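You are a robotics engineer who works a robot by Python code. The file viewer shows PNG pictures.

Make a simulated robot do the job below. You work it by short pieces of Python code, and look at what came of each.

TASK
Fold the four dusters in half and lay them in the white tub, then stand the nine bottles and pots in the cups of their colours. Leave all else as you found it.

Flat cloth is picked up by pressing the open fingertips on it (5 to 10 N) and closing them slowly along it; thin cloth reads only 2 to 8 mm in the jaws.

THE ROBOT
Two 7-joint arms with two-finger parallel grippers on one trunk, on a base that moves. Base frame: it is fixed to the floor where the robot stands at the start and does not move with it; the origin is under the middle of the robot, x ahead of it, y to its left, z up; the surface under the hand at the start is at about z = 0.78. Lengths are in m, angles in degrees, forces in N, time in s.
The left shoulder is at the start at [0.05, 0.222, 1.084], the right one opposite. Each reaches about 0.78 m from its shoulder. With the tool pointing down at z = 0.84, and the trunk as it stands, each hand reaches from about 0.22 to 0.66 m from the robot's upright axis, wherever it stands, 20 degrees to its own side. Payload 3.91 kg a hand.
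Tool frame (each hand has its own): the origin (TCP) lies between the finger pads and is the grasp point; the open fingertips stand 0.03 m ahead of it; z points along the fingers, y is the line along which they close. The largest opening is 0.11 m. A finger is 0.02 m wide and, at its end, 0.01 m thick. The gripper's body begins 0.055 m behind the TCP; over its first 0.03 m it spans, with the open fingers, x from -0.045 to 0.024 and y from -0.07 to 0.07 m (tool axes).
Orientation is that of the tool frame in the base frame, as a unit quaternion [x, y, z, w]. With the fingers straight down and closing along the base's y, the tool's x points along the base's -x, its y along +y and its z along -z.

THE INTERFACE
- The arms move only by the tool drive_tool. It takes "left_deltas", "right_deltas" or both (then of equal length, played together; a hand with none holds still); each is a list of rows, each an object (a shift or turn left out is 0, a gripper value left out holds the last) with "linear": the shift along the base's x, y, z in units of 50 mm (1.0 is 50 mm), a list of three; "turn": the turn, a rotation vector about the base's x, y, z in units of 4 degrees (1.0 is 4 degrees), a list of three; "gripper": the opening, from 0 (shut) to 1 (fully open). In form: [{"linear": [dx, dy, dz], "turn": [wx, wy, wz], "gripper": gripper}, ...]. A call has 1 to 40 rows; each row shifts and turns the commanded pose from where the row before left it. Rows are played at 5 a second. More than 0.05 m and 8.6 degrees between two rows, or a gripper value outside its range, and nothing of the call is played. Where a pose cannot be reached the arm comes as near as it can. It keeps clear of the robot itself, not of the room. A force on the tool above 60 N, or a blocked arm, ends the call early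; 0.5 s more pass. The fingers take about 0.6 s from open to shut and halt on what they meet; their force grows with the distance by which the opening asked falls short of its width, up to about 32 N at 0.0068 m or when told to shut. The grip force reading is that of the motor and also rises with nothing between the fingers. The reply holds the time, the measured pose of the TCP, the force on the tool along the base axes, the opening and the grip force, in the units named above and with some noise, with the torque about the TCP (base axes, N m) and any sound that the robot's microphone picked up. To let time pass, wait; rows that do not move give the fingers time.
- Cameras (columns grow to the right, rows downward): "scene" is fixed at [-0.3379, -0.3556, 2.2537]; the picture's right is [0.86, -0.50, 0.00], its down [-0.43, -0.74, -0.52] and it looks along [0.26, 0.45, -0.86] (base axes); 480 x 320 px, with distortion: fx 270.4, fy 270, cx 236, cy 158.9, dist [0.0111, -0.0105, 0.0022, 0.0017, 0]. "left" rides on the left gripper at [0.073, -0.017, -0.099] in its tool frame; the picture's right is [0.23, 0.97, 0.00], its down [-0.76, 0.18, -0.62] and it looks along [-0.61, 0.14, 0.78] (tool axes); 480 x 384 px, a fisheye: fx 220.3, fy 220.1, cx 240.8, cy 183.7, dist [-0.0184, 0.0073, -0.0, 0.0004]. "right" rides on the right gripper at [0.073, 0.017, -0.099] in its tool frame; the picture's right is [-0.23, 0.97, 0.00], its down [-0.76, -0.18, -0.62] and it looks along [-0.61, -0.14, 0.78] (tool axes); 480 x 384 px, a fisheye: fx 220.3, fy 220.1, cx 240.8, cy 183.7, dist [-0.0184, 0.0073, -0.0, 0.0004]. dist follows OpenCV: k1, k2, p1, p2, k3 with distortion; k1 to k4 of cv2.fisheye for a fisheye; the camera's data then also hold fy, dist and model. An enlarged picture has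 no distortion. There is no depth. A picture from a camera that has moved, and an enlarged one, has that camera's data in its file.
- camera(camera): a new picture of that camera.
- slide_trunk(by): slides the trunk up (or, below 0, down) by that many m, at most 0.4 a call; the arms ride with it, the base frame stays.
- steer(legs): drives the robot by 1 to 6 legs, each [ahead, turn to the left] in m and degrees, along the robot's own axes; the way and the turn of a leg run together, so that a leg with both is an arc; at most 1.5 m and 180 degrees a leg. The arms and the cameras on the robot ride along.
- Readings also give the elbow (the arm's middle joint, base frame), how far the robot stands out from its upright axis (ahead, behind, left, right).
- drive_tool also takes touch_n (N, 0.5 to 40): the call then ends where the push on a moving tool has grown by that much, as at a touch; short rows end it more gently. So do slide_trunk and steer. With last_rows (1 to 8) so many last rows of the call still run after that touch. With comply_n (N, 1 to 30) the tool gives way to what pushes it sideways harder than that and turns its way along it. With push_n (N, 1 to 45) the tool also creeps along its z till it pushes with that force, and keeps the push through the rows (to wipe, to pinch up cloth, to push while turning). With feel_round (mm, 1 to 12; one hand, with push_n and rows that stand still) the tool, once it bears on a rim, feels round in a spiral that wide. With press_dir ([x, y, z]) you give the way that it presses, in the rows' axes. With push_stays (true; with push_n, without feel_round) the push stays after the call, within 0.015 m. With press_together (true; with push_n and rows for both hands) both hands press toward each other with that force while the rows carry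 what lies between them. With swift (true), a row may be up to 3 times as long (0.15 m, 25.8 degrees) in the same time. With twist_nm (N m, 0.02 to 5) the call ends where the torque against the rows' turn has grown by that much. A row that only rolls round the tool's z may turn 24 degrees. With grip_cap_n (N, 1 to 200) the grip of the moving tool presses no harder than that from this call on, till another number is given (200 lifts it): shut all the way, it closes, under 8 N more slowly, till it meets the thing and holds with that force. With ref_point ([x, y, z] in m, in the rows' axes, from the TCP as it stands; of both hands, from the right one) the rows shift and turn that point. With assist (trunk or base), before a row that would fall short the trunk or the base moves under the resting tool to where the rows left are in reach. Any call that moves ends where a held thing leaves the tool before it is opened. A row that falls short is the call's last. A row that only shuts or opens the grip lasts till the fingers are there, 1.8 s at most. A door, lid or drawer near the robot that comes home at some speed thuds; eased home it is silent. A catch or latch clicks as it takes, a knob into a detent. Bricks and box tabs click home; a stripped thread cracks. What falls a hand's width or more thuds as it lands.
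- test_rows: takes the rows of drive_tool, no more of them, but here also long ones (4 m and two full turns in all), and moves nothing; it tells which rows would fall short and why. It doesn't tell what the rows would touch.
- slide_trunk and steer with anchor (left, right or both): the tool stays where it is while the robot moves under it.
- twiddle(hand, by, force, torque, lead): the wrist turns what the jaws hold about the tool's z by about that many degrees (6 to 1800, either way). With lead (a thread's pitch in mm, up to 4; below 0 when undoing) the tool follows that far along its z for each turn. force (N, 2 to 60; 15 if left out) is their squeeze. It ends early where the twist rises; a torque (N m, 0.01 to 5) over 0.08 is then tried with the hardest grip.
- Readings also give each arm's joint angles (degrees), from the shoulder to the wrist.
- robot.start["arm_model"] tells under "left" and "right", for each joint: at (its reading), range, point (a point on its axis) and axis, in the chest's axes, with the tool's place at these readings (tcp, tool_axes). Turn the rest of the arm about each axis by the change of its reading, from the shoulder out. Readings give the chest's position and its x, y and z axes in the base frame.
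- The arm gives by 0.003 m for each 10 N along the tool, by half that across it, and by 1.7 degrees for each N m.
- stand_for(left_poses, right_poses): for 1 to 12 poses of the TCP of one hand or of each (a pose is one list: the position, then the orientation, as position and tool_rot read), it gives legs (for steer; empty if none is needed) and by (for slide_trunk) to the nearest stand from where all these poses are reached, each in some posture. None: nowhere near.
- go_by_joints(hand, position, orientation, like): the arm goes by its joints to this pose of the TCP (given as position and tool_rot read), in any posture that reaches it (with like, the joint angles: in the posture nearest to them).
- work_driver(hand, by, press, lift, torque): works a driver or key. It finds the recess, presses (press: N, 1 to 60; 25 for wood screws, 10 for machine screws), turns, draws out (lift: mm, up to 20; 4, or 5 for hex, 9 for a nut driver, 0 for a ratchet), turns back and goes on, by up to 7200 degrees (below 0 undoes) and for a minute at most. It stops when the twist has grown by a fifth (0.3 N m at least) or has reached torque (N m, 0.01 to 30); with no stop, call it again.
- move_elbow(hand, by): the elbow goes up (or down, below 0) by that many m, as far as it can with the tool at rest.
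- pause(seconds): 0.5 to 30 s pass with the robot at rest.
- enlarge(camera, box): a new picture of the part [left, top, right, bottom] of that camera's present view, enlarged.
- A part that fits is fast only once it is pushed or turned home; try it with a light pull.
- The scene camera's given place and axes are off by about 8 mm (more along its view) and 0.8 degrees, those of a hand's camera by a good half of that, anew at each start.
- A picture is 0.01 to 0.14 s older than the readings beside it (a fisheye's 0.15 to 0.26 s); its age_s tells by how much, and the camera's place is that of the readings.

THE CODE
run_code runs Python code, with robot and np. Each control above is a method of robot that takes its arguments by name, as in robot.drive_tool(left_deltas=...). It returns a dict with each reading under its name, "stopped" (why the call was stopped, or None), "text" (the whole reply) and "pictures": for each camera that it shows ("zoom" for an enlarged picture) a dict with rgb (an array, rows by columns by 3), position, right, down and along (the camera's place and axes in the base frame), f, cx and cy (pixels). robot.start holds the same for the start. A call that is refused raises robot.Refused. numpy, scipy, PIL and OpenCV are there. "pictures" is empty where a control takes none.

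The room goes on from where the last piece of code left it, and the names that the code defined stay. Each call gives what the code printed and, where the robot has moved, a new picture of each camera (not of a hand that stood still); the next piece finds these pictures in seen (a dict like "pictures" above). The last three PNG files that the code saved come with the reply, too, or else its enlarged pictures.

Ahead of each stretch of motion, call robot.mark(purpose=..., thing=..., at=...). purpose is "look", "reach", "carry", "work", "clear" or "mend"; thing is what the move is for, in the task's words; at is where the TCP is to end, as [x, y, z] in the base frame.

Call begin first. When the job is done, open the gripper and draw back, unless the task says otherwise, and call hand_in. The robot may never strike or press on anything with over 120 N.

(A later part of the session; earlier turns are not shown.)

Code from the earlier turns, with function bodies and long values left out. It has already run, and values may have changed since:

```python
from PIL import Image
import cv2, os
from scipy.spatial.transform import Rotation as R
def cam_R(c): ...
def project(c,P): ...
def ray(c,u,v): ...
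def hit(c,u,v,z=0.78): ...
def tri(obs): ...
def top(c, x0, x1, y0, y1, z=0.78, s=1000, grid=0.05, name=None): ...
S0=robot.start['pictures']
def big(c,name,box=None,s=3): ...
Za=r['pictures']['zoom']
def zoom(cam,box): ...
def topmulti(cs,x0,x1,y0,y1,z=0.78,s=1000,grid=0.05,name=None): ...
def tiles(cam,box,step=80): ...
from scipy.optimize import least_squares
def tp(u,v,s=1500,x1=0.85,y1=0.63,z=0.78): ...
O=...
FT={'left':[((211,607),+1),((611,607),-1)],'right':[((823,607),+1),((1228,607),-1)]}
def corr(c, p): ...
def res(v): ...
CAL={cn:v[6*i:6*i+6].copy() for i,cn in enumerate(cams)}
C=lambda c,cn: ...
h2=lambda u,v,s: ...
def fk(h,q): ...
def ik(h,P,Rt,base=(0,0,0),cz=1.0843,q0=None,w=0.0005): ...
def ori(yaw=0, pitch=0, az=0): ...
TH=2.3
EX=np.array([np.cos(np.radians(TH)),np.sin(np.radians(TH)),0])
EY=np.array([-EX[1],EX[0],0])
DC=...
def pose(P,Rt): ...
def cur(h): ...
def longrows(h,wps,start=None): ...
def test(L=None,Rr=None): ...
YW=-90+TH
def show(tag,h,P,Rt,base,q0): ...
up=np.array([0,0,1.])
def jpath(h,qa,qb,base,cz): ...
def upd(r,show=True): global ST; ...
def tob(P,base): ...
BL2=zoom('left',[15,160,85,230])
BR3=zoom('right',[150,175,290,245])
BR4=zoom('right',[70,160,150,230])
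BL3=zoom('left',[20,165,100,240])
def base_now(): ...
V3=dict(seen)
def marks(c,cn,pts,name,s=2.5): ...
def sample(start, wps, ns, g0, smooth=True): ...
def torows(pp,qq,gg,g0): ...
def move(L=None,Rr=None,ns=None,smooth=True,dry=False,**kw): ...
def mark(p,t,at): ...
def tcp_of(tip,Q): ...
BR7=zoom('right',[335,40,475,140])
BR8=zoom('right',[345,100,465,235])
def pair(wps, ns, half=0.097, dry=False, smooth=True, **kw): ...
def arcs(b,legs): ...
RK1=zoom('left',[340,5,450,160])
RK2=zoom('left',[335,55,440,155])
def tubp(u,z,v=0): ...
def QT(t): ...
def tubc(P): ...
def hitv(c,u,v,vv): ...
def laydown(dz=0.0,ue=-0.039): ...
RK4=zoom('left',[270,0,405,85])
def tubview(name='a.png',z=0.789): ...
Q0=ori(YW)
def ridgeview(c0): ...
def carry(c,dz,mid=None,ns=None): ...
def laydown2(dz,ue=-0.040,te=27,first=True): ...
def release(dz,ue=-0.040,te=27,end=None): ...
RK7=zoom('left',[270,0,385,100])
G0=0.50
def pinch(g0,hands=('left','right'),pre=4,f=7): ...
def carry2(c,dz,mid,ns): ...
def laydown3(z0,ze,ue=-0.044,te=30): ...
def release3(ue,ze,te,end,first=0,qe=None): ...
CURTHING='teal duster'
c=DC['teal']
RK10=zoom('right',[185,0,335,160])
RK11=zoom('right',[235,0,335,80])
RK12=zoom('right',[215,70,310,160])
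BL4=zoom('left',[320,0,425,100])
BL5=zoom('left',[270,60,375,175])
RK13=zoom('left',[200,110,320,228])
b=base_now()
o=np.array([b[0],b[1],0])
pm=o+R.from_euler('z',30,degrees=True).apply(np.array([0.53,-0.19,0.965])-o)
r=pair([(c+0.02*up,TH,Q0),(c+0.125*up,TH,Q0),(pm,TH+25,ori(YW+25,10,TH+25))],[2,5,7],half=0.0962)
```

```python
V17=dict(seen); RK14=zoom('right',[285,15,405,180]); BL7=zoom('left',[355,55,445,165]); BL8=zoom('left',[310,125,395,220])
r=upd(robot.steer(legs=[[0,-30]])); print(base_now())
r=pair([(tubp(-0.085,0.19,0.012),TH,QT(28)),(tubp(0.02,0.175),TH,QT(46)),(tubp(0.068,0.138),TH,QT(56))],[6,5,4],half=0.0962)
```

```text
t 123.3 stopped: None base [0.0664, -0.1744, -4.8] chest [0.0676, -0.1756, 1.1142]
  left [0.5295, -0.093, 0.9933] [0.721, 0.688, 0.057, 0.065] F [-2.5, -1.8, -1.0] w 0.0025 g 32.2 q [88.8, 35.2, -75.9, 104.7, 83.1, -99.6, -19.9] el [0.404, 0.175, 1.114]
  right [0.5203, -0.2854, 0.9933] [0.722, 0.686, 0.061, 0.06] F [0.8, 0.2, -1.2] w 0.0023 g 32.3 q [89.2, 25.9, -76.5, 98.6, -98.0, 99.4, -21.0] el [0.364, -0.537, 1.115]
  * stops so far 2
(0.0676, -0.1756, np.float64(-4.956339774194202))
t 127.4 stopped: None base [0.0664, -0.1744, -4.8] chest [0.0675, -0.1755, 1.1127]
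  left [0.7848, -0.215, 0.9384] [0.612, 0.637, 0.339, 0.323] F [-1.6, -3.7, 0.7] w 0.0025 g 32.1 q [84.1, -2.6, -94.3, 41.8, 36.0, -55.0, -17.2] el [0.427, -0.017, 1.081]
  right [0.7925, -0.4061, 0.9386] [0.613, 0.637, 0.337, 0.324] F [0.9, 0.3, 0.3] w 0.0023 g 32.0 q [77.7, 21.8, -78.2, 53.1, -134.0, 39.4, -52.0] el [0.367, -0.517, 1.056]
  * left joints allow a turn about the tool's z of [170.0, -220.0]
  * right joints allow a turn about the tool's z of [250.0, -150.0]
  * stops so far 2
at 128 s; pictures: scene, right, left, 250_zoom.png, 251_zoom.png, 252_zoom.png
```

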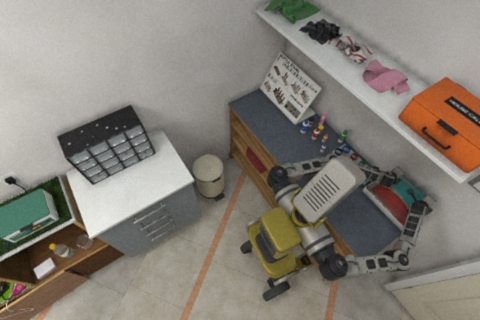

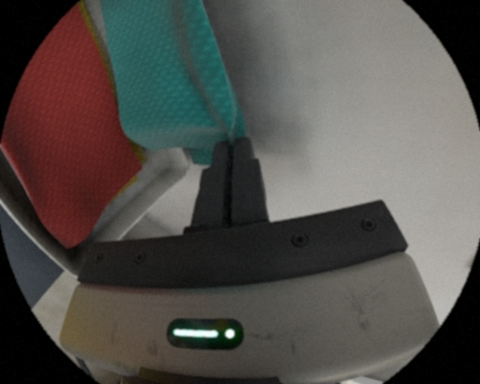

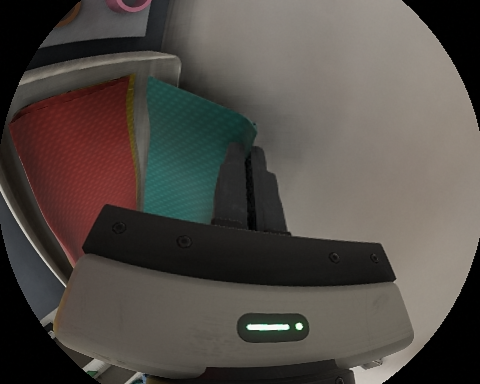

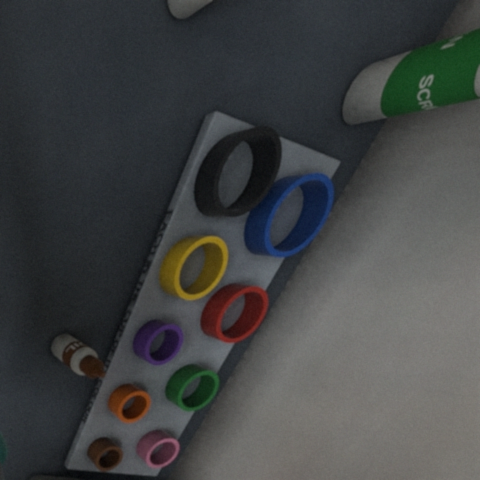

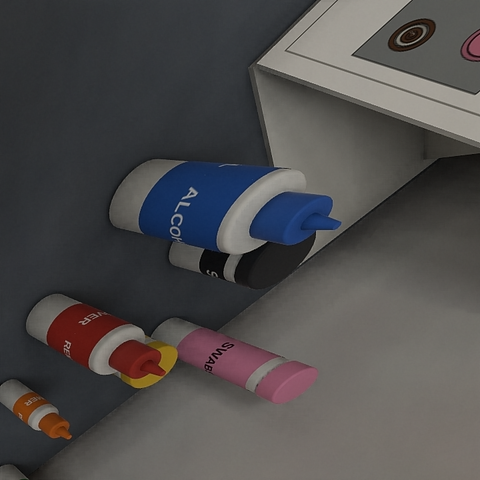

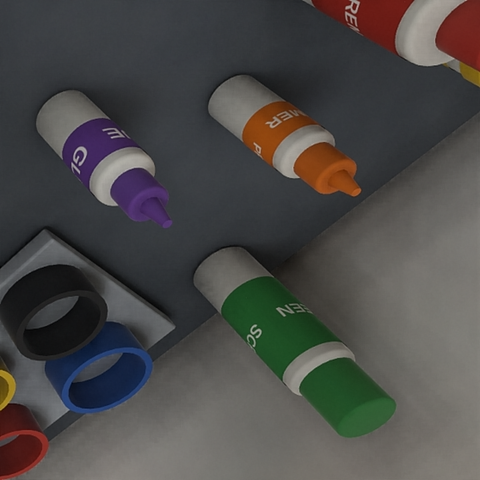

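```python
V18=dict(seen)
r=pair([(tubp(0.071,0.108),TH,QT(56)),(tubp(0.040,0.098),TH,QT(55)),(tubp(0.0,0.079),TH,QT(54)),(tubp(-0.031,0.061),TH,QT(53)),(tubp(-0.049,0.053),TH,QT(52))],[3,3,3,3,3],half=0.0962)
big(zoom('left',[190,80,330,215]),'b.png',s=1.5); big(zoom('right',[150,10,330,180]),'c.png',s=1.5)
```

```text
t 131.9 stopped: None base [0.0664, -0.1744, -4.8] chest [0.0677, -0.1754, 1.1141]
  left [0.6699, -0.219, 0.8559] [0.622, 0.646, 0.319, 0.307] F [-3.8, -3.0, -1.1] w 0.0025 g 31.9 q [76.7, 8.2, -98.9, 75.6, 25.0, -71.4, 3.1] el [0.426, 0.039, 1.042]
  right [0.6776, -0.4118, 0.8556] [0.622, 0.648, 0.318, 0.303] F [2.6, -2.5, 1.1] w 0.0023 g 31.8 q [63.8, 39.5, -78.2, 86.9, -152.1, 47.3, -31.7] el [0.301, -0.594, 1.011]
  * left joints allow a turn about the tool's z of [200.0, -230.0]
  * right joints allow a turn about the tool's z of [240.0, -200.0]
  * stops so far 2
at 132 s; pictures: scene, right, left, b.png, c.png
```

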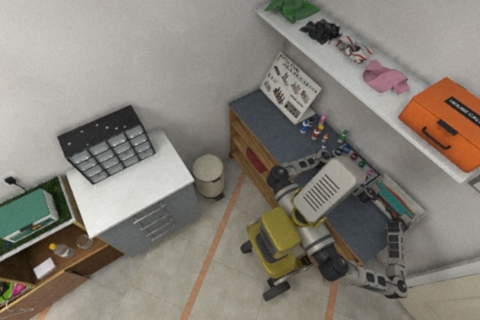

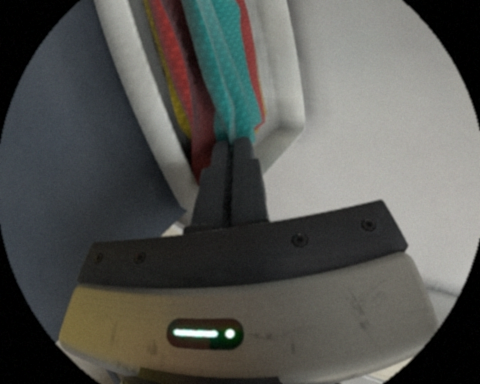

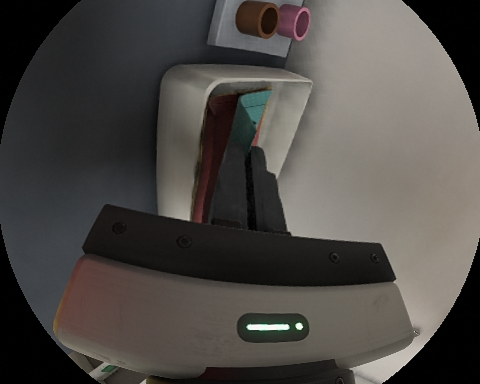

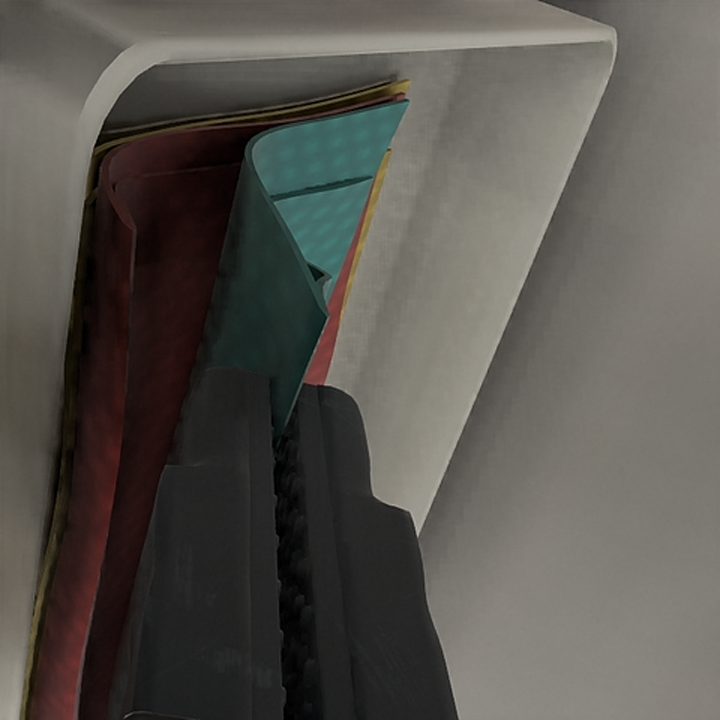

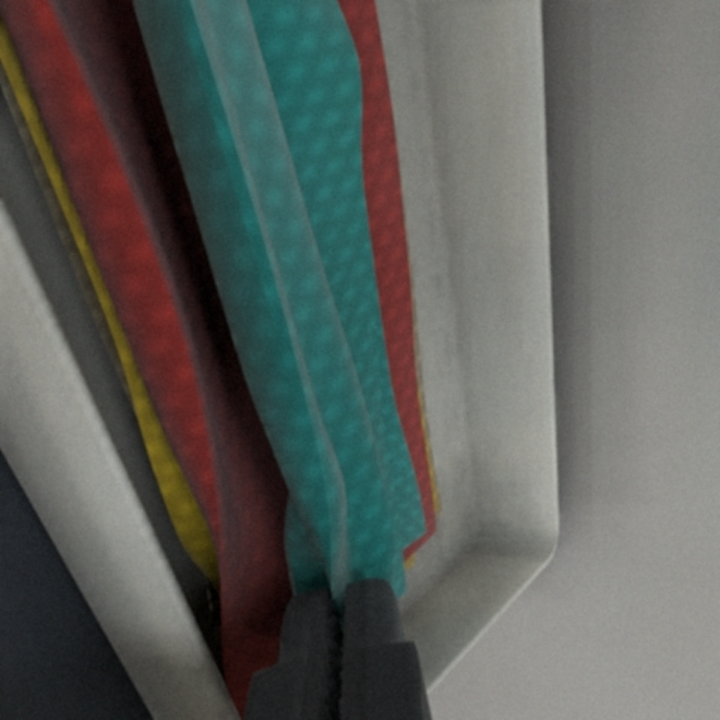

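```python
r=release3(-0.049,0.053,52,tubp(-0.15,0.165,0.0),first=0,qe=QT(30))
tubview(z=0.803)
YS=zoom('scene',[368,178,420,228]); big(YS,'b.png',s=2.5); YL=zoom('left',[195,65,320,225]); big(YL,'c.png',s=1.8)
```

```text
t 134.7 stopped: None base [0.0664, -0.1744, -4.8] chest [0.0676, -0.1754, 1.1141]
  left [0.5777, -0.2233, 0.9748] [0.669, 0.698, 0.183, 0.178] F [-2.5, -0.9, 0.4] w 0.0445 g 0.2 q [88.8, 11.6, -83.7, 90.9, 59.3, -93.3, -6.0] el [0.435, 0.056, 1.11]
  right [0.5849, -0.4155, 0.9749] [0.668, 0.697, 0.186, 0.182] F [0.6, -0.7, -0.6] w 0.0443 g 0.1 q [81.8, 47.3, -74.6, 103.9, -115.8, 80.1, -42.0] el [0.294, -0.625, 1.089]
  * left joints allow a turn about the tool's z of [170.0, -200.0]
  * right joints allow a turn about the tool's z of [250.0, -130.0]
  * stops so far 2
at 135 s; pictures: scene, right, left, a.png, b.png, c.png
```

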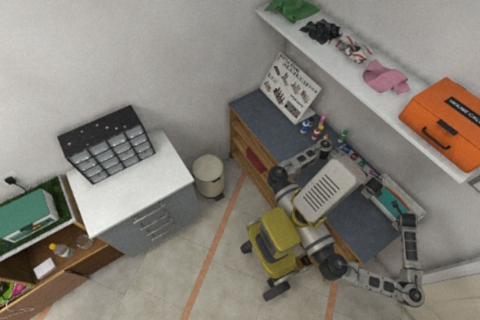

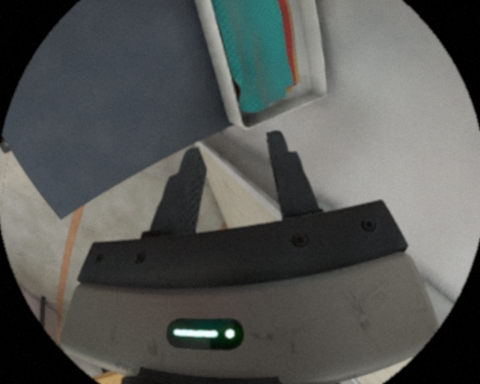

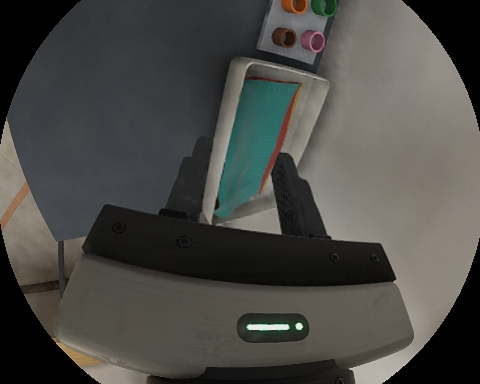

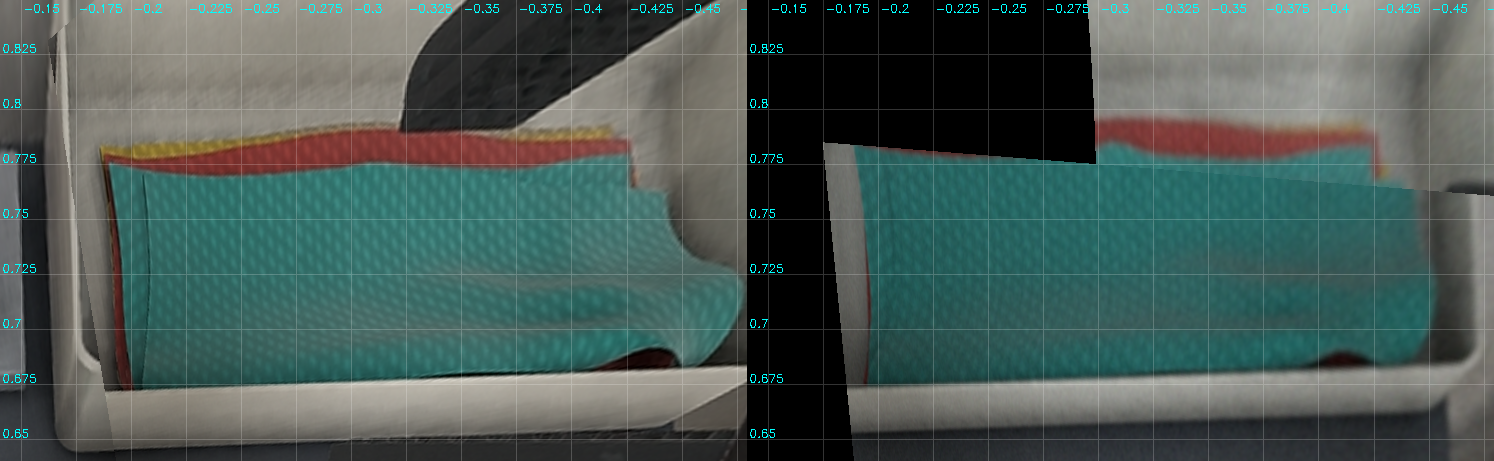

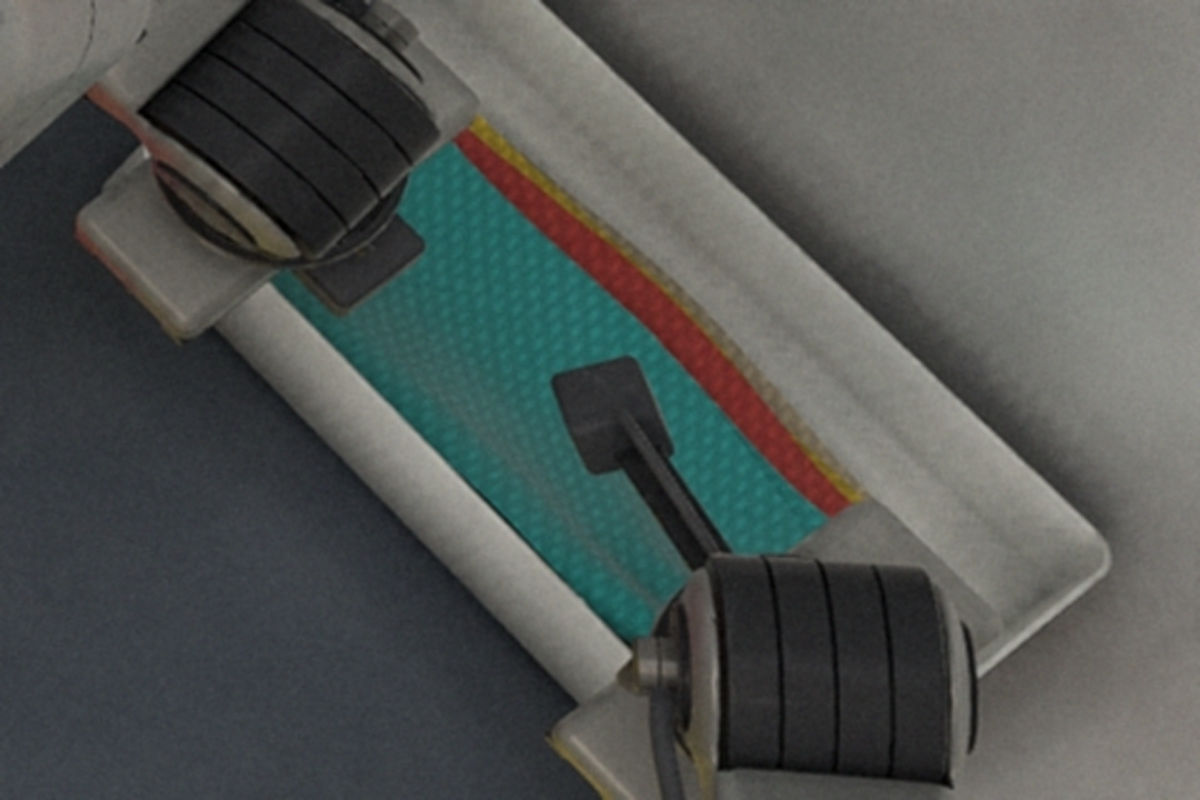

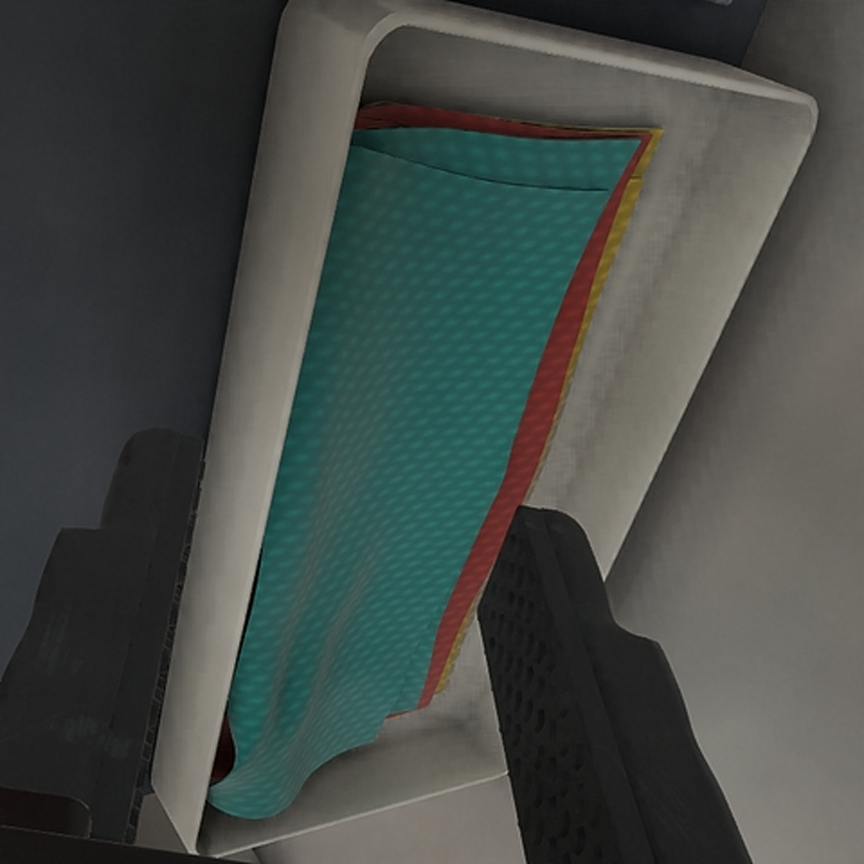

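```python
V19=dict(seen); RK15=zoom('left',[255,0,345,70])
cl=C(seen['left'],'left'); cr=C(seen['right'],'right')
PA=np.array([0.72,-0.478,0.803]); PB=np.array([0.72,-0.453,0.803])
print('hump',tri([(cl,*project(cl,PA)),(cr,*project(cr,PB))]))
RKS={'RK1':(RK1,'left'),'RK2':(RK2,'left'),'RK4':(RK4,'left'),'RK7':(RK7,'left'),'RK10':(RK10,'right'),'RK11':(RK11,'right'),'RK12':(RK12,'right'),'RK13':(RK13,'left'),'RK14':(RK14,'right'),'BL8':(BL8,'left'),'BR3':(BR3,'right'),'BR4':(BR4,'right')}
ims=[]
for n,(z,h) in RKS.items():
    im=topmulti([C(z,h)],0.675,0.825,-0.15,0.16,z=0.818,s=1800,grid=0.025); cv2.putText(im,n,(5,265),0,0.6,(255,255,0),2); ims.append(im)
Image.fromarray(np.vstack([np.hstack(ims[i:i+3]) for i in range(0,12,3)])).save('a.png')
```

```text
hump (array([ 0.699, -0.441,  0.832]), [np.float64(0.0026), np.float64(0.0026)])
at 135 s; pictures: a.png
```

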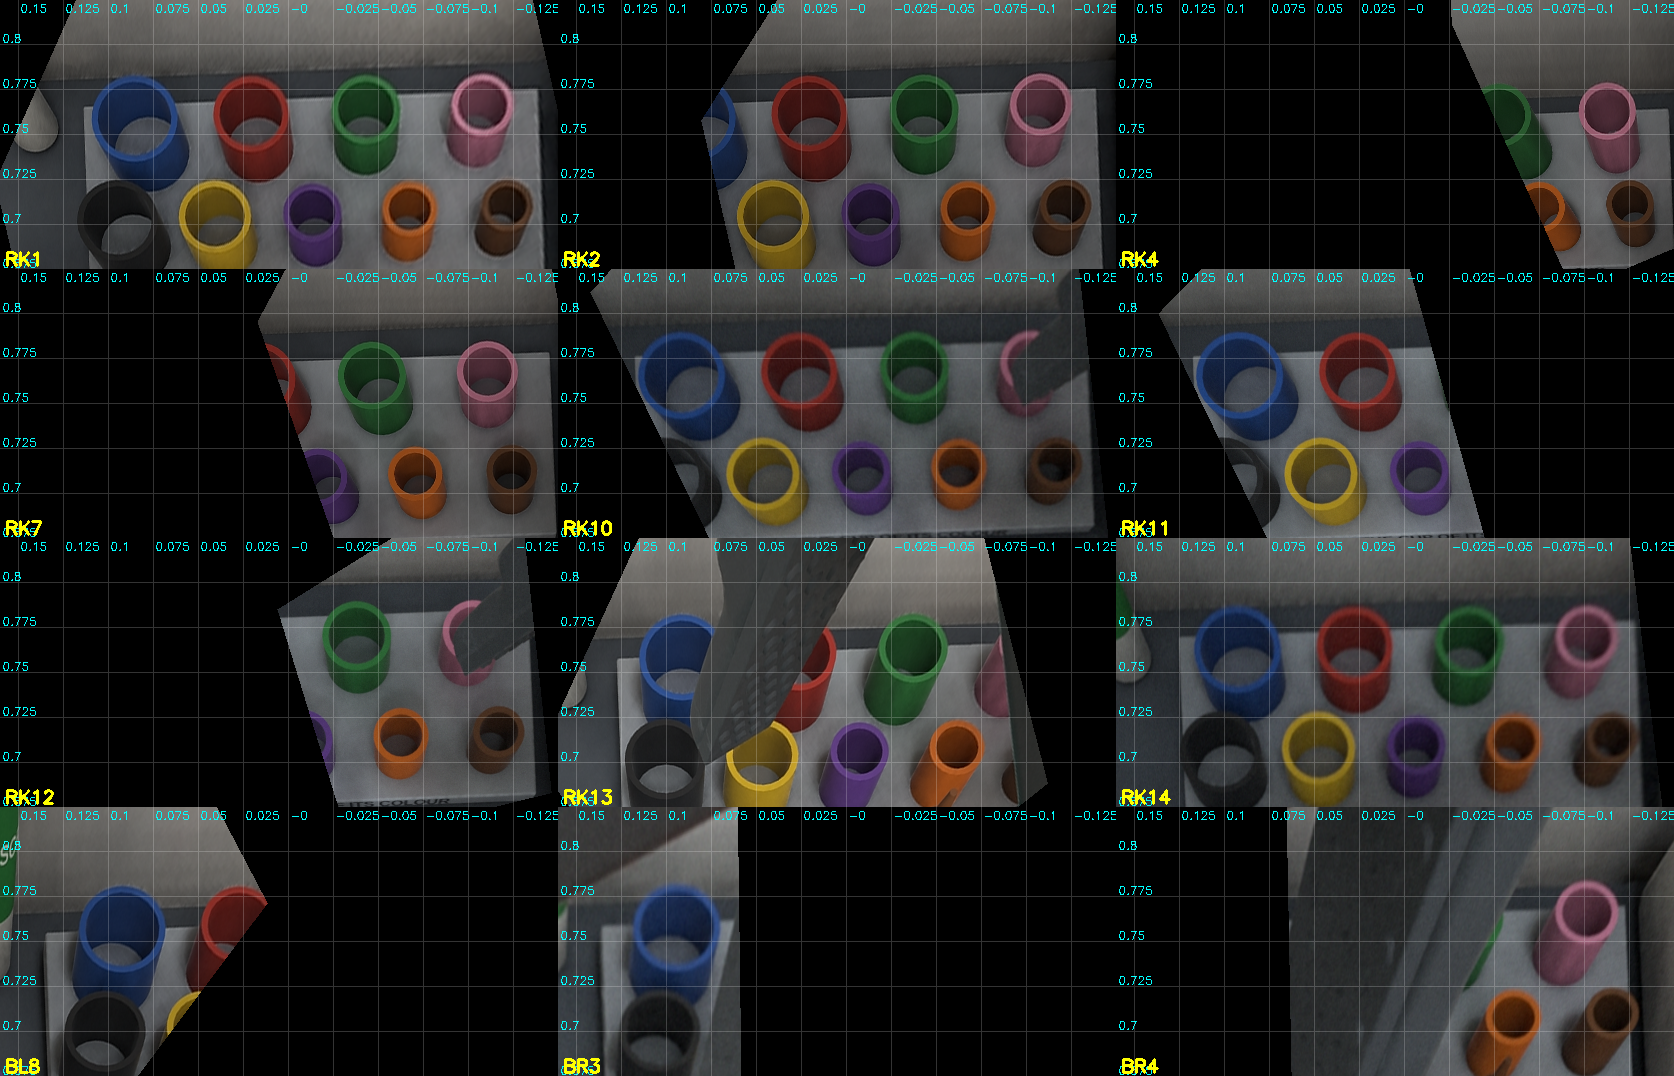

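```python
from scipy.ndimage import map_coordinates, gaussian_filter
from scipy.optimize import minimize
CUP0=dict(blue=(0.759,0.085,0.024),red=(0.762,0.021,0.021),green=(0.765,-0.044,0.019),pink=(0.767,-0.108,0.017),black=(0.702,0.095,0.022),yellow=(0.705,0.041,0.020),purple=(0.707,-0.014,0.016),orange=(0.709,-0.068,0.015),brown=(0.711,-0.122,0.014))
ANG=np.linspace(0,2*np.pi,72,endpoint=False)
def fitring(c,x,y,ro,z=0.818,rng=0.008):
    s=4000; W=0.04
    im=top(c,x-W,x+W,y-W,y+W,z=z,s=s,grid=0).astype(float)
    im=np.log(gaussian_filter(im,(1.0,1.0,0))+8)
    gx=np.stack([np.gradient(im[...,k],axis=0) for k in range(3)]); gy=np.stack([np.gradient(im[...,k],axis=1) for k in range(3)])
    def sc(p):
        tot=0
        for r_ in (p[2],p[2]-0.003):
            rr=(W-(p[0]+r_*np.cos(ANG)))*s-.5; cc=(W-(p[1]+r_*np.sin(ANG)))*s-.5
            g=np.stack([map_coordinates(gx[k],[rr,cc],order=1)*np.cos(ANG)+map_coordinates(gy[k],[rr,cc],order=1)*np.sin(ANG) for k in range(3)])
            tot+=np.sqrt(np.linalg.norm(g,axis=0)).mean()
        return -tot
    best=min(((sc((a,b,ro)),a,b) for a in np.arange(-rng,rng+1e-6,0.001) for b in np.arange(-rng,rng+1e-6,0.001)))
    o=minimize(lambda p:sc(p/1000),np.array([best[1],best[2],ro])*1000,method='Nelder-Mead',options=dict(initial_simplex=np.array([best[1],best[2],ro])*1000+np.vstack([np.zeros(3),np.eye(3)*0.4]),xatol=0.02,fatol=1e-5))
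    return x+o.x[0]/1000,y+o.x[1]/1000,o.x[2]/1000,-o.fun
USE={'RK1':'blue red green pink black yellow purple orange brown','RK4':'pink brown','RK7':'green pink orange brown','RK10':'blue red green yellow purple orange brown','RK13':'green black purple orange','RK14':'blue red green pink black yellow purple orange brown','BL8':'blue black','BR3':'blue black','BR4':'pink orange brown'}
OBS=[]; ims=[]
for n,cs_ in USE.items():
    z,h=RKS[n]; cc=C(z,h); im=topmulti([cc],0.675,0.825,-0.15,0.16,z=0.818,s=1800,grid=0); s_=''
    for k in cs_.split():
        x,y,ro,q=fitring(cc,*CUP0[k]); s_+=' %s %.4f %.4f %.4f;'%(k,x,y,ro)
        OBS.append(('cup_'+k,z,h,project(cc,[x,y,0.818]),n))
        cv2.circle(im,(int((0.16-y)*1800*8-4),int((0.825-x)*1800*8-4)),int(ro*1800*8),(255,255,255),1,cv2.LINE_AA,3)
    print(n,s_); ims.append(im)
Image.fromarray(np.vstack([np.hstack(ims[i:i+3]) for i in range(0,9,3)])).save('a.png')
Image.fromarray(np.vstack([np.hstack([cv2.resize(z['rgb'],None,fx=1.5,fy=1.5,interpolation=cv2.INTER_CUBIC) for z in (BL4,BL5)])])).save('b.png')
```

```text
RK1  blue 0.7589 0.0852 0.0235; red 0.7614 0.0205 0.0206; green 0.7640 -0.0432 0.0186; pink 0.7668 -0.1080 0.0167; black 0.7025 0.0947 0.0221; yellow 0.7046 0.0404 0.0195; purple 0.7067 -0.0135 0.0157; orange 0.7087 -0.0676 0.0145; brown 0.7108 -0.1218 0.0137;
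RK4  pink 0.7645 -0.1115 0.0172; brown 0.7109 -0.1272 0.0146;
RK7  green 0.7658 -0.0466 0.0185; pink 0.7682 -0.1108 0.0166; orange 0.7113 -0.0706 0.0145; brown 0.7133 -0.1244 0.0137;
RK10  blue 0.7656 0.0912 0.0237; red 0.7679 0.0260 0.0207; green 0.7706 -0.0380 0.0186; yellow 0.7110 0.0463 0.0194; purple 0.7131 -0.0084 0.0157; orange 0.7153 -0.0627 0.0144; brown 0.7174 -0.1171 0.0136;
RK13  green 0.7637 -0.0374 0.0186; black 0.7021 0.1006 0.0221; purple 0.7065 -0.0076 0.0157; orange 0.7085 -0.0617 0.0146;
RK14  blue 0.7628 0.0925 0.0237; red 0.7651 0.0274 0.0206; green 0.7674 -0.0367 0.0186; pink 0.7701 -0.1012 0.0167; black 0.7060 0.1020 0.0224; yellow 0.7080 0.0475 0.0194; purple 0.7100 -0.0069 0.0156; orange 0.7119 -0.0612 0.0143; brown 0.7140 -0.1154 0.0133;
BL8  blue 0.7569 0.0921 0.0236; black 0.7003 0.1016 0.0222;
BR3  blue 0.7573 0.0941 0.0235; black 0.7006 0.1034 0.0222;
BR4  pink 0.7668 -0.1015 0.0168; orange 0.7080 -0.0608 0.0145; brown 0.7105 -0.1159 0.0137;
at 135 s; pictures: a.png, b.png
```

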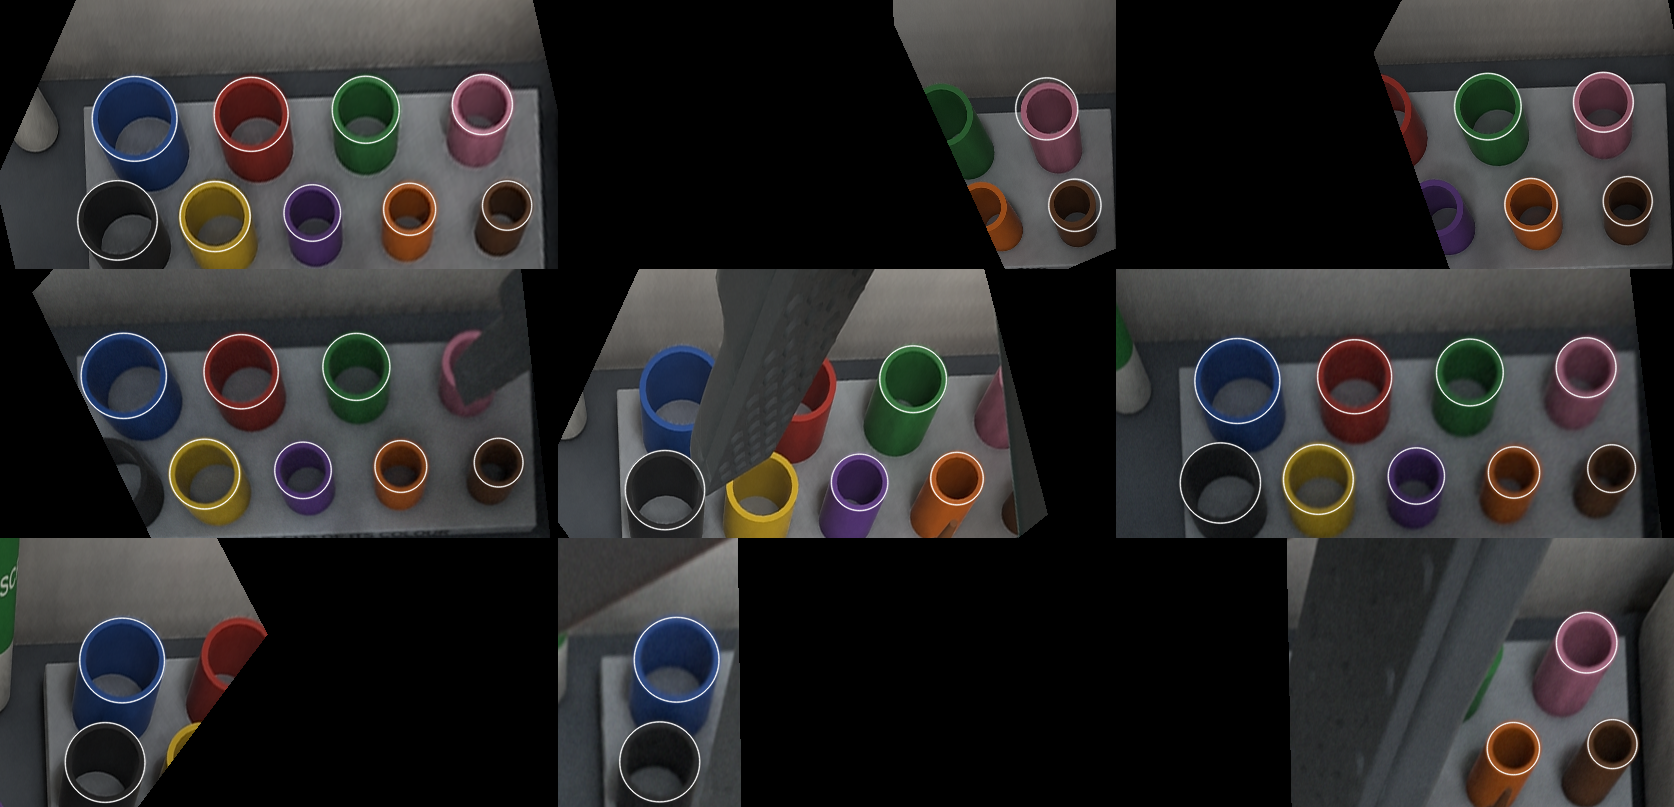

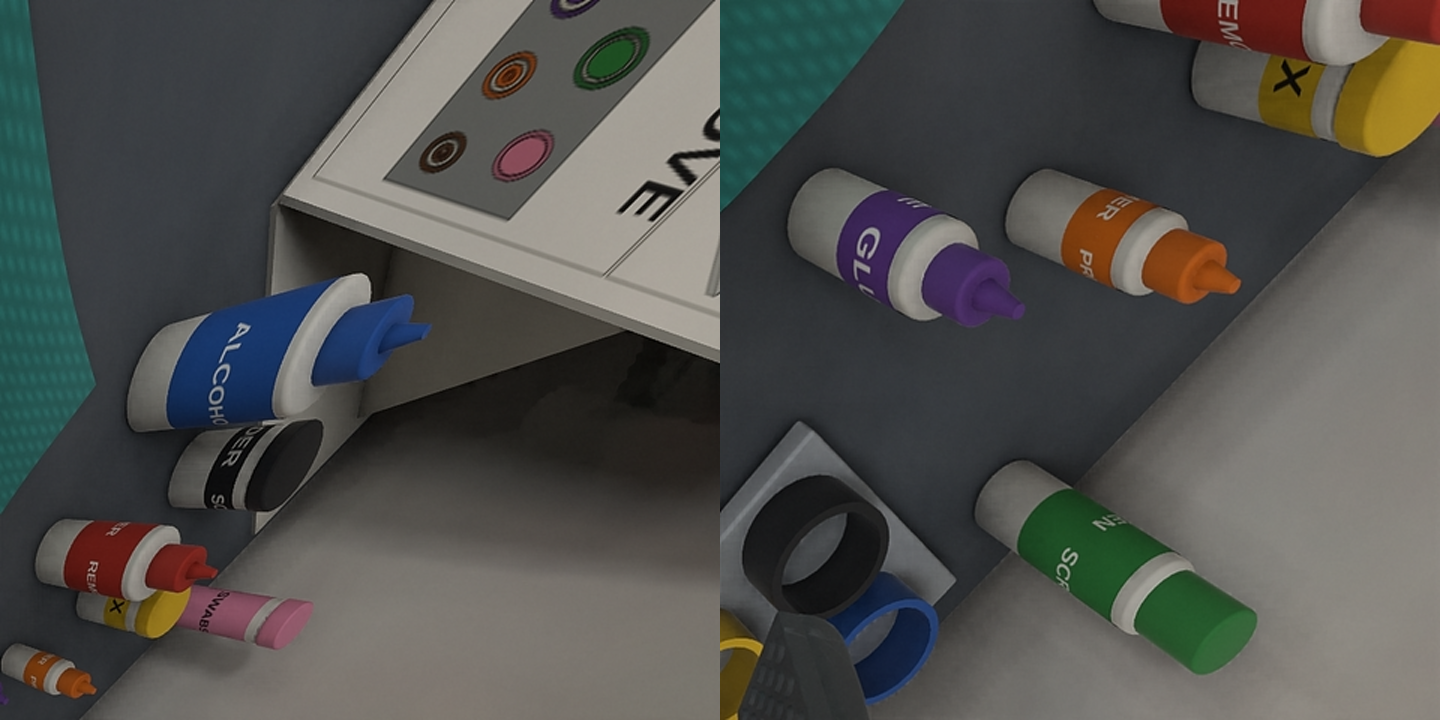

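```python
def f15(u,v): return ((u+.5)/1.5-.5,(v+.5)/1.5-.5)
BOBS=[]
def addb(z,h,n,d):
    for k,uv in d.items(): BOBS.append(('top_'+k,z,h,np.array(uv,float),n))
addb(BL2,'left','v1l',dict(purple=(142,190),orange=(232,264),red=(291,302),green=(88,313),yellow=(352,299),pink=(358,386)))
addb(BL3,'left','v2l',dict(purple=(103,106),orange=(200,191),red=(258,224),green=(65,245),yellow=(323,226)))
addb(BR8,'right','v5r',dict(blue=(178,80),red=(170,238),orange=(168,283),yellow=(219,159),green=(328,349)))
addb(BR7,'right','v5r',dict(blue=(196,381),black=(250,326),pink=(411,369),yellow=(221,442)))
addb(BL7,'left','BL8',dict(blue=(339,224),red=(163,372),orange=(70,437),pink=(295,384)))
addb(BL8,'left','BL8',dict(purple=(169,224),orange=(357,192),green=(366,416)))
addb(BL4,'left','RK13',dict(blue=f15(428,329),red=f15(212,573),orange=f15(94,690),pink=f15(291,624),black=f15(296,466)))
addb(BL5,'left','RK13',dict(purple=f15(299,311),orange=f15(516,286),green=f15(506,641)))
addb(BR3,'right','BR3',dict(purple=(161,245)))
addb(BR4,'right','BR3',dict(brown=(257,220)))
DOBS=[]
for cn in ('left','right'):
    for n,(u,w) in O[cn].items(): DOBS.append(('d_'+n,S0[cn],cn,project(S0[cn],tp(u,w)),'s0'+cn))
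s25=lambda u,v: np.array(h2(u,v,2.5))
DOBS+=[('d_bNL',V3['left'],'left',s25(406,170),'v3l'),('d_bFL',V3['left'],'left',s25(842,282),'v3l')]
def BA(obs,verbose=True):
    pn=sorted({o[0] for o in obs}); vn=sorted({o[4] for o in obs}); pi={n:i for i,n in enumerate(pn)}; vi={n:i for i,n in enumerate(vn)}
    P0=[]
    for n in pn:
        oo=[(C(o[1],o[2]),*o[3]) for o in obs if o[0]==n]
        P0.append(tri(oo)[0] if len(oo)>1 and not n.startswith('d_') else hit(*oo[0],0.78 if n.startswith('d_') else 0.857))
    v0=np.r_[CAL['left'],CAL['right'],np.zeros(6*len(vn)),np.ravel(P0),0.815,0.781]; k0=12+6*len(vn)
    def res(v,detail=False):
        cal={'left':v[:6],'right':v[6:12]}; P=v[k0:-2].reshape(-1,3); out=[]; det=[]
        for n,z,h,uv,vw in obs:
            c=corr(z,cal[h]+v[12+6*vi[vw]:18+6*vi[vw]]); e=project(c,P[pi[n]])-uv
            sg=0.5 if z.get('model') else (1.0 if n.startswith('cup') else 2.0)
            out+=list(e/sg); det.append((n,vw,np.round(e,1)))
        if detail: return det
        for h in cal: out+=list(cal[h][:3]/0.003)+list(cal[h][3:]/0.006)
        vv=v[12:k0].reshape(-1,6); out+=list((vv[:,:3]/0.0006).ravel())+list((vv[:,3:]/0.0025).ravel())
        for n in pn:
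            if n.startswith('cup'): out.append((P[pi[n],2]-v[-2])/0.0002)
            if n.startswith('d_'): out.append((P[pi[n],2]-v[-1])/0.0005)
            if n=='top_brown': out.append((P[pi[n],2]-0.857)/0.01)
        out.append((v[-1]-0.781)/0.0015)
        for cn in cal:
            Rt_=R.from_quat(robot.start[cn+'_tool_rot']); Pp=np.array(robot.start[cn+'_position']); c=corr(S0[cn],cal[cn])
            for (u,w),sg in FT[cn]: out+=list((project(c,Pp+Rt_.apply([0,sg*0.055,0.03]))-project(S0[cn],tp(u,w)))/np.array([0.6,1.5]))
        return np.array(out)
    s=least_squares(res,v0,loss='soft_l1',x_scale=0.001,max_nfev=25); v=s.x
    CAL['left'],CAL['right']=v[:6].copy(),v[6:12].copy()
    P={n:v[k0:-2].reshape(-1,3)[pi[n]] for n in pn}
    if verbose:
        print('cost',s.cost,len(s.fun),'rim z',v[-2],'table',v[-1])
        for cn in ('left','right'): print(cn,np.round(CAL[cn][:3]*1000,1),np.round(np.degrees(CAL[cn][3:]),2))
        for n in pn:
            if not n.startswith('d_'): print(n,np.round(P[n]*1000,1))
        for n in vn: print(n,np.round(v[12+6*vi[n]:15+6*vi[n]]*1000,1),np.round(np.degrees(v[15+6*vi[n]:18+6*vi[n]]),2))
        print([d for d in res(v,True) if np.abs(d[2]).max()>3])
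    return P,v[-2]
OBS=[(o[0],o[1],o[2],o[3],'BR3' if o[4]=='BR4' else o[4]) for o in OBS if o[4]!='RK4']
PP,ZR=BA(OBS+BOBS+DOBS)
```

```text
cost 21.37484378815179 335 rim z 0.8100928180814011 table 0.7798884842350979
left [-2.7 -1.1 -3. ] [0.46 0.38 0.11]
right [ 2.8 -0.8  0.7] [-0.23  0.31 -0.04]
cup_black [711.3 102.3 810.1]
cup_blue [769.8  92.7 810.1]
cup_brown [ 720.7 -121.9  810.1]
cup_green [775.4 -40.3 810.1]
cup_orange [718.4 -65.8 810.1]
cup_pink [ 778.4 -107.3  810.1]
cup_purple [716.   -9.7 810.1]
cup_red [772.5  25.7 810.1]
cup_yellow [713.7  46.4 810.1]
top_black [702.2 384.7 840.2]
top_blue [631.8 361.7 895.4]
top_brown [641.2 -31.7 857. ]
top_green [792.4 170.3 886.3]
top_orange [697.4 224.5 857.7]
top_pink [771.3 345.8 881.7]
top_purple [636.5 170.7 862.6]
top_red [660.4 278.8 885.9]
top_yellow [721.7 296.6 834.2]
BL8 [ 0.  -0.1 -0. ] [ 0.04  0.04 -0.02]
BR3 [ 0.1 -0.1  0. ] [0.05 0.06 0.12]
RK1 [ 0.3  0.  -0.1] [0.   0.1  0.04]
RK10 [-0.6  0.4  0.1] [-0.12 -0.12 -0.07]
RK13 [-0.1 -0.   0.1] [ 0.06 -0.06  0.03]
RK14 [-0.2  0.2  0. ] [-0.08 -0.04 -0.  ]
RK7 [ 0.6 -0.1 -0.3] [0.08 0.21 0.06]
s0left [-0.3  0.1  0.1] [-0.05 -0.05  0.01]
s0right [ 0.1 -0.1 -0.3] [ 0.06  0.09 -0.08]
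v1l [0.  0.1 0. ] [-0.04  0.03 -0.09]
v2l [ 0.   0.1 -0. ] [-0.03 -0.03 -0.03]
v3l [ 0.   0.  -0.1] [0.   0.01 0.02]
v5r [-0.   0.   0.2] [-0.03 -0.04  0.02]
[('top_blue', 'v5r', array([0.4, 6.6]))]
at 135 s; pictures: none, as the robot has not moved
```

```python
BOT={k[4:]:v.copy() for k,v in PP.items() if k.startswith('top_')}; CUP={k[4:]:v.copy() for k,v in PP.items() if k.startswith('cup_')}
def side(c,xy,z0=0.76,z1=0.91,W=0.028,s=5000):
    d=np.array(xy[:2])-c['position'][:2]; d/=np.linalg.norm(d); e=np.array([d[1],-d[0]])
    A_=(np.arange(int(2*W*s))+.5)/s-W; Z=z1-(np.arange(int((z1-z0)*s))+.5)/s
    ZZ,AA=np.meshgrid(Z,A_,indexing='ij')
    uv=project(c,np.stack([xy[0]+AA*e[0],xy[1]+AA*e[1],ZZ],-1)).astype(np.float32)
    im=cv2.remap(np.ascontiguousarray(c['rgb']),uv[...,0],uv[...,1],cv2.INTER_CUBIC)
    im=np.clip(im.astype(float)*1.5,0,255).astype(np.uint8); ov=im.copy()
    for a in np.arange(-0.02,0.021,0.01): cv2.line(ov,(int((a+W)*s),0),(int((a+W)*s),im.shape[0]),(255,255,0),1)
    for z in np.arange(0.77,z1,0.01):
        r_=int((z1-z)*s); cv2.line(ov,(0,r_),(im.shape[1],r_),(255,255,0),1); cv2.putText(im,'%.2f'%z,(0,r_-1),0,0.35,(0,255,255),1)
    return cv2.addWeighted(im,0.75,ov,0.25,0)
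L_=lambda z:C(z,'left'); R_=lambda z:C(z,'right')
Image.fromarray(np.hstack([side(L_(BL4),BOT['blue']),side(L_(BL7),BOT['blue']),side(L_(BL3),BOT['red']),side(L_(BL7),BOT['red']),side(L_(BL7),BOT['pink']),side(L_(BL8),BOT['green'])])).save('a.png')
Image.fromarray(np.hstack([side(L_(BL8),BOT['purple']),side(L_(BL8),BOT['orange']),side(L_(BL5),BOT['yellow']),side(R_(BR8),BOT['yellow']),side(L_(BL4),BOT['black']),side(R_(BR4),BOT['brown'])])).save('b.png')
RO={}
for k in CUP:
    x,y,ro,q=fitring(L_(RK1),CUP[k][0],CUP[k][1],CUP0[k][2]*1.02,z=ZR,rng=0.003); RO[k]=ro; print(k,np.round([(x-CUP[k][0])*1000,(y-CUP[k][1])*1000,ro*1000],1))
print('brown',tri([(R_(BR4),257,220),(R_(RK14),106,377),(L_(Za),*h2(431,149,2))]))
```

```text
black [-1.3 -0.6 22.9]
blue [-1.5 -0.6 24.3]
brown [-1.7 -0.2 14.1]
green [-1.5 -0.5 19.2]
orange [-1.6 -0.4 14.8]
pink [-1.4 -0.3 17.2]
purple [-1.5 -0.6 16.2]
red [-1.5 -0.6 21.2]
yellow [-1.6 -0.7 19.9]
brown (array([ 0.646, -0.034,  0.855]), [np.float64(0.0003), np.float64(0.0014), np.float64(0.0012)])
at 135 s; pictures: a.png, b.png
```

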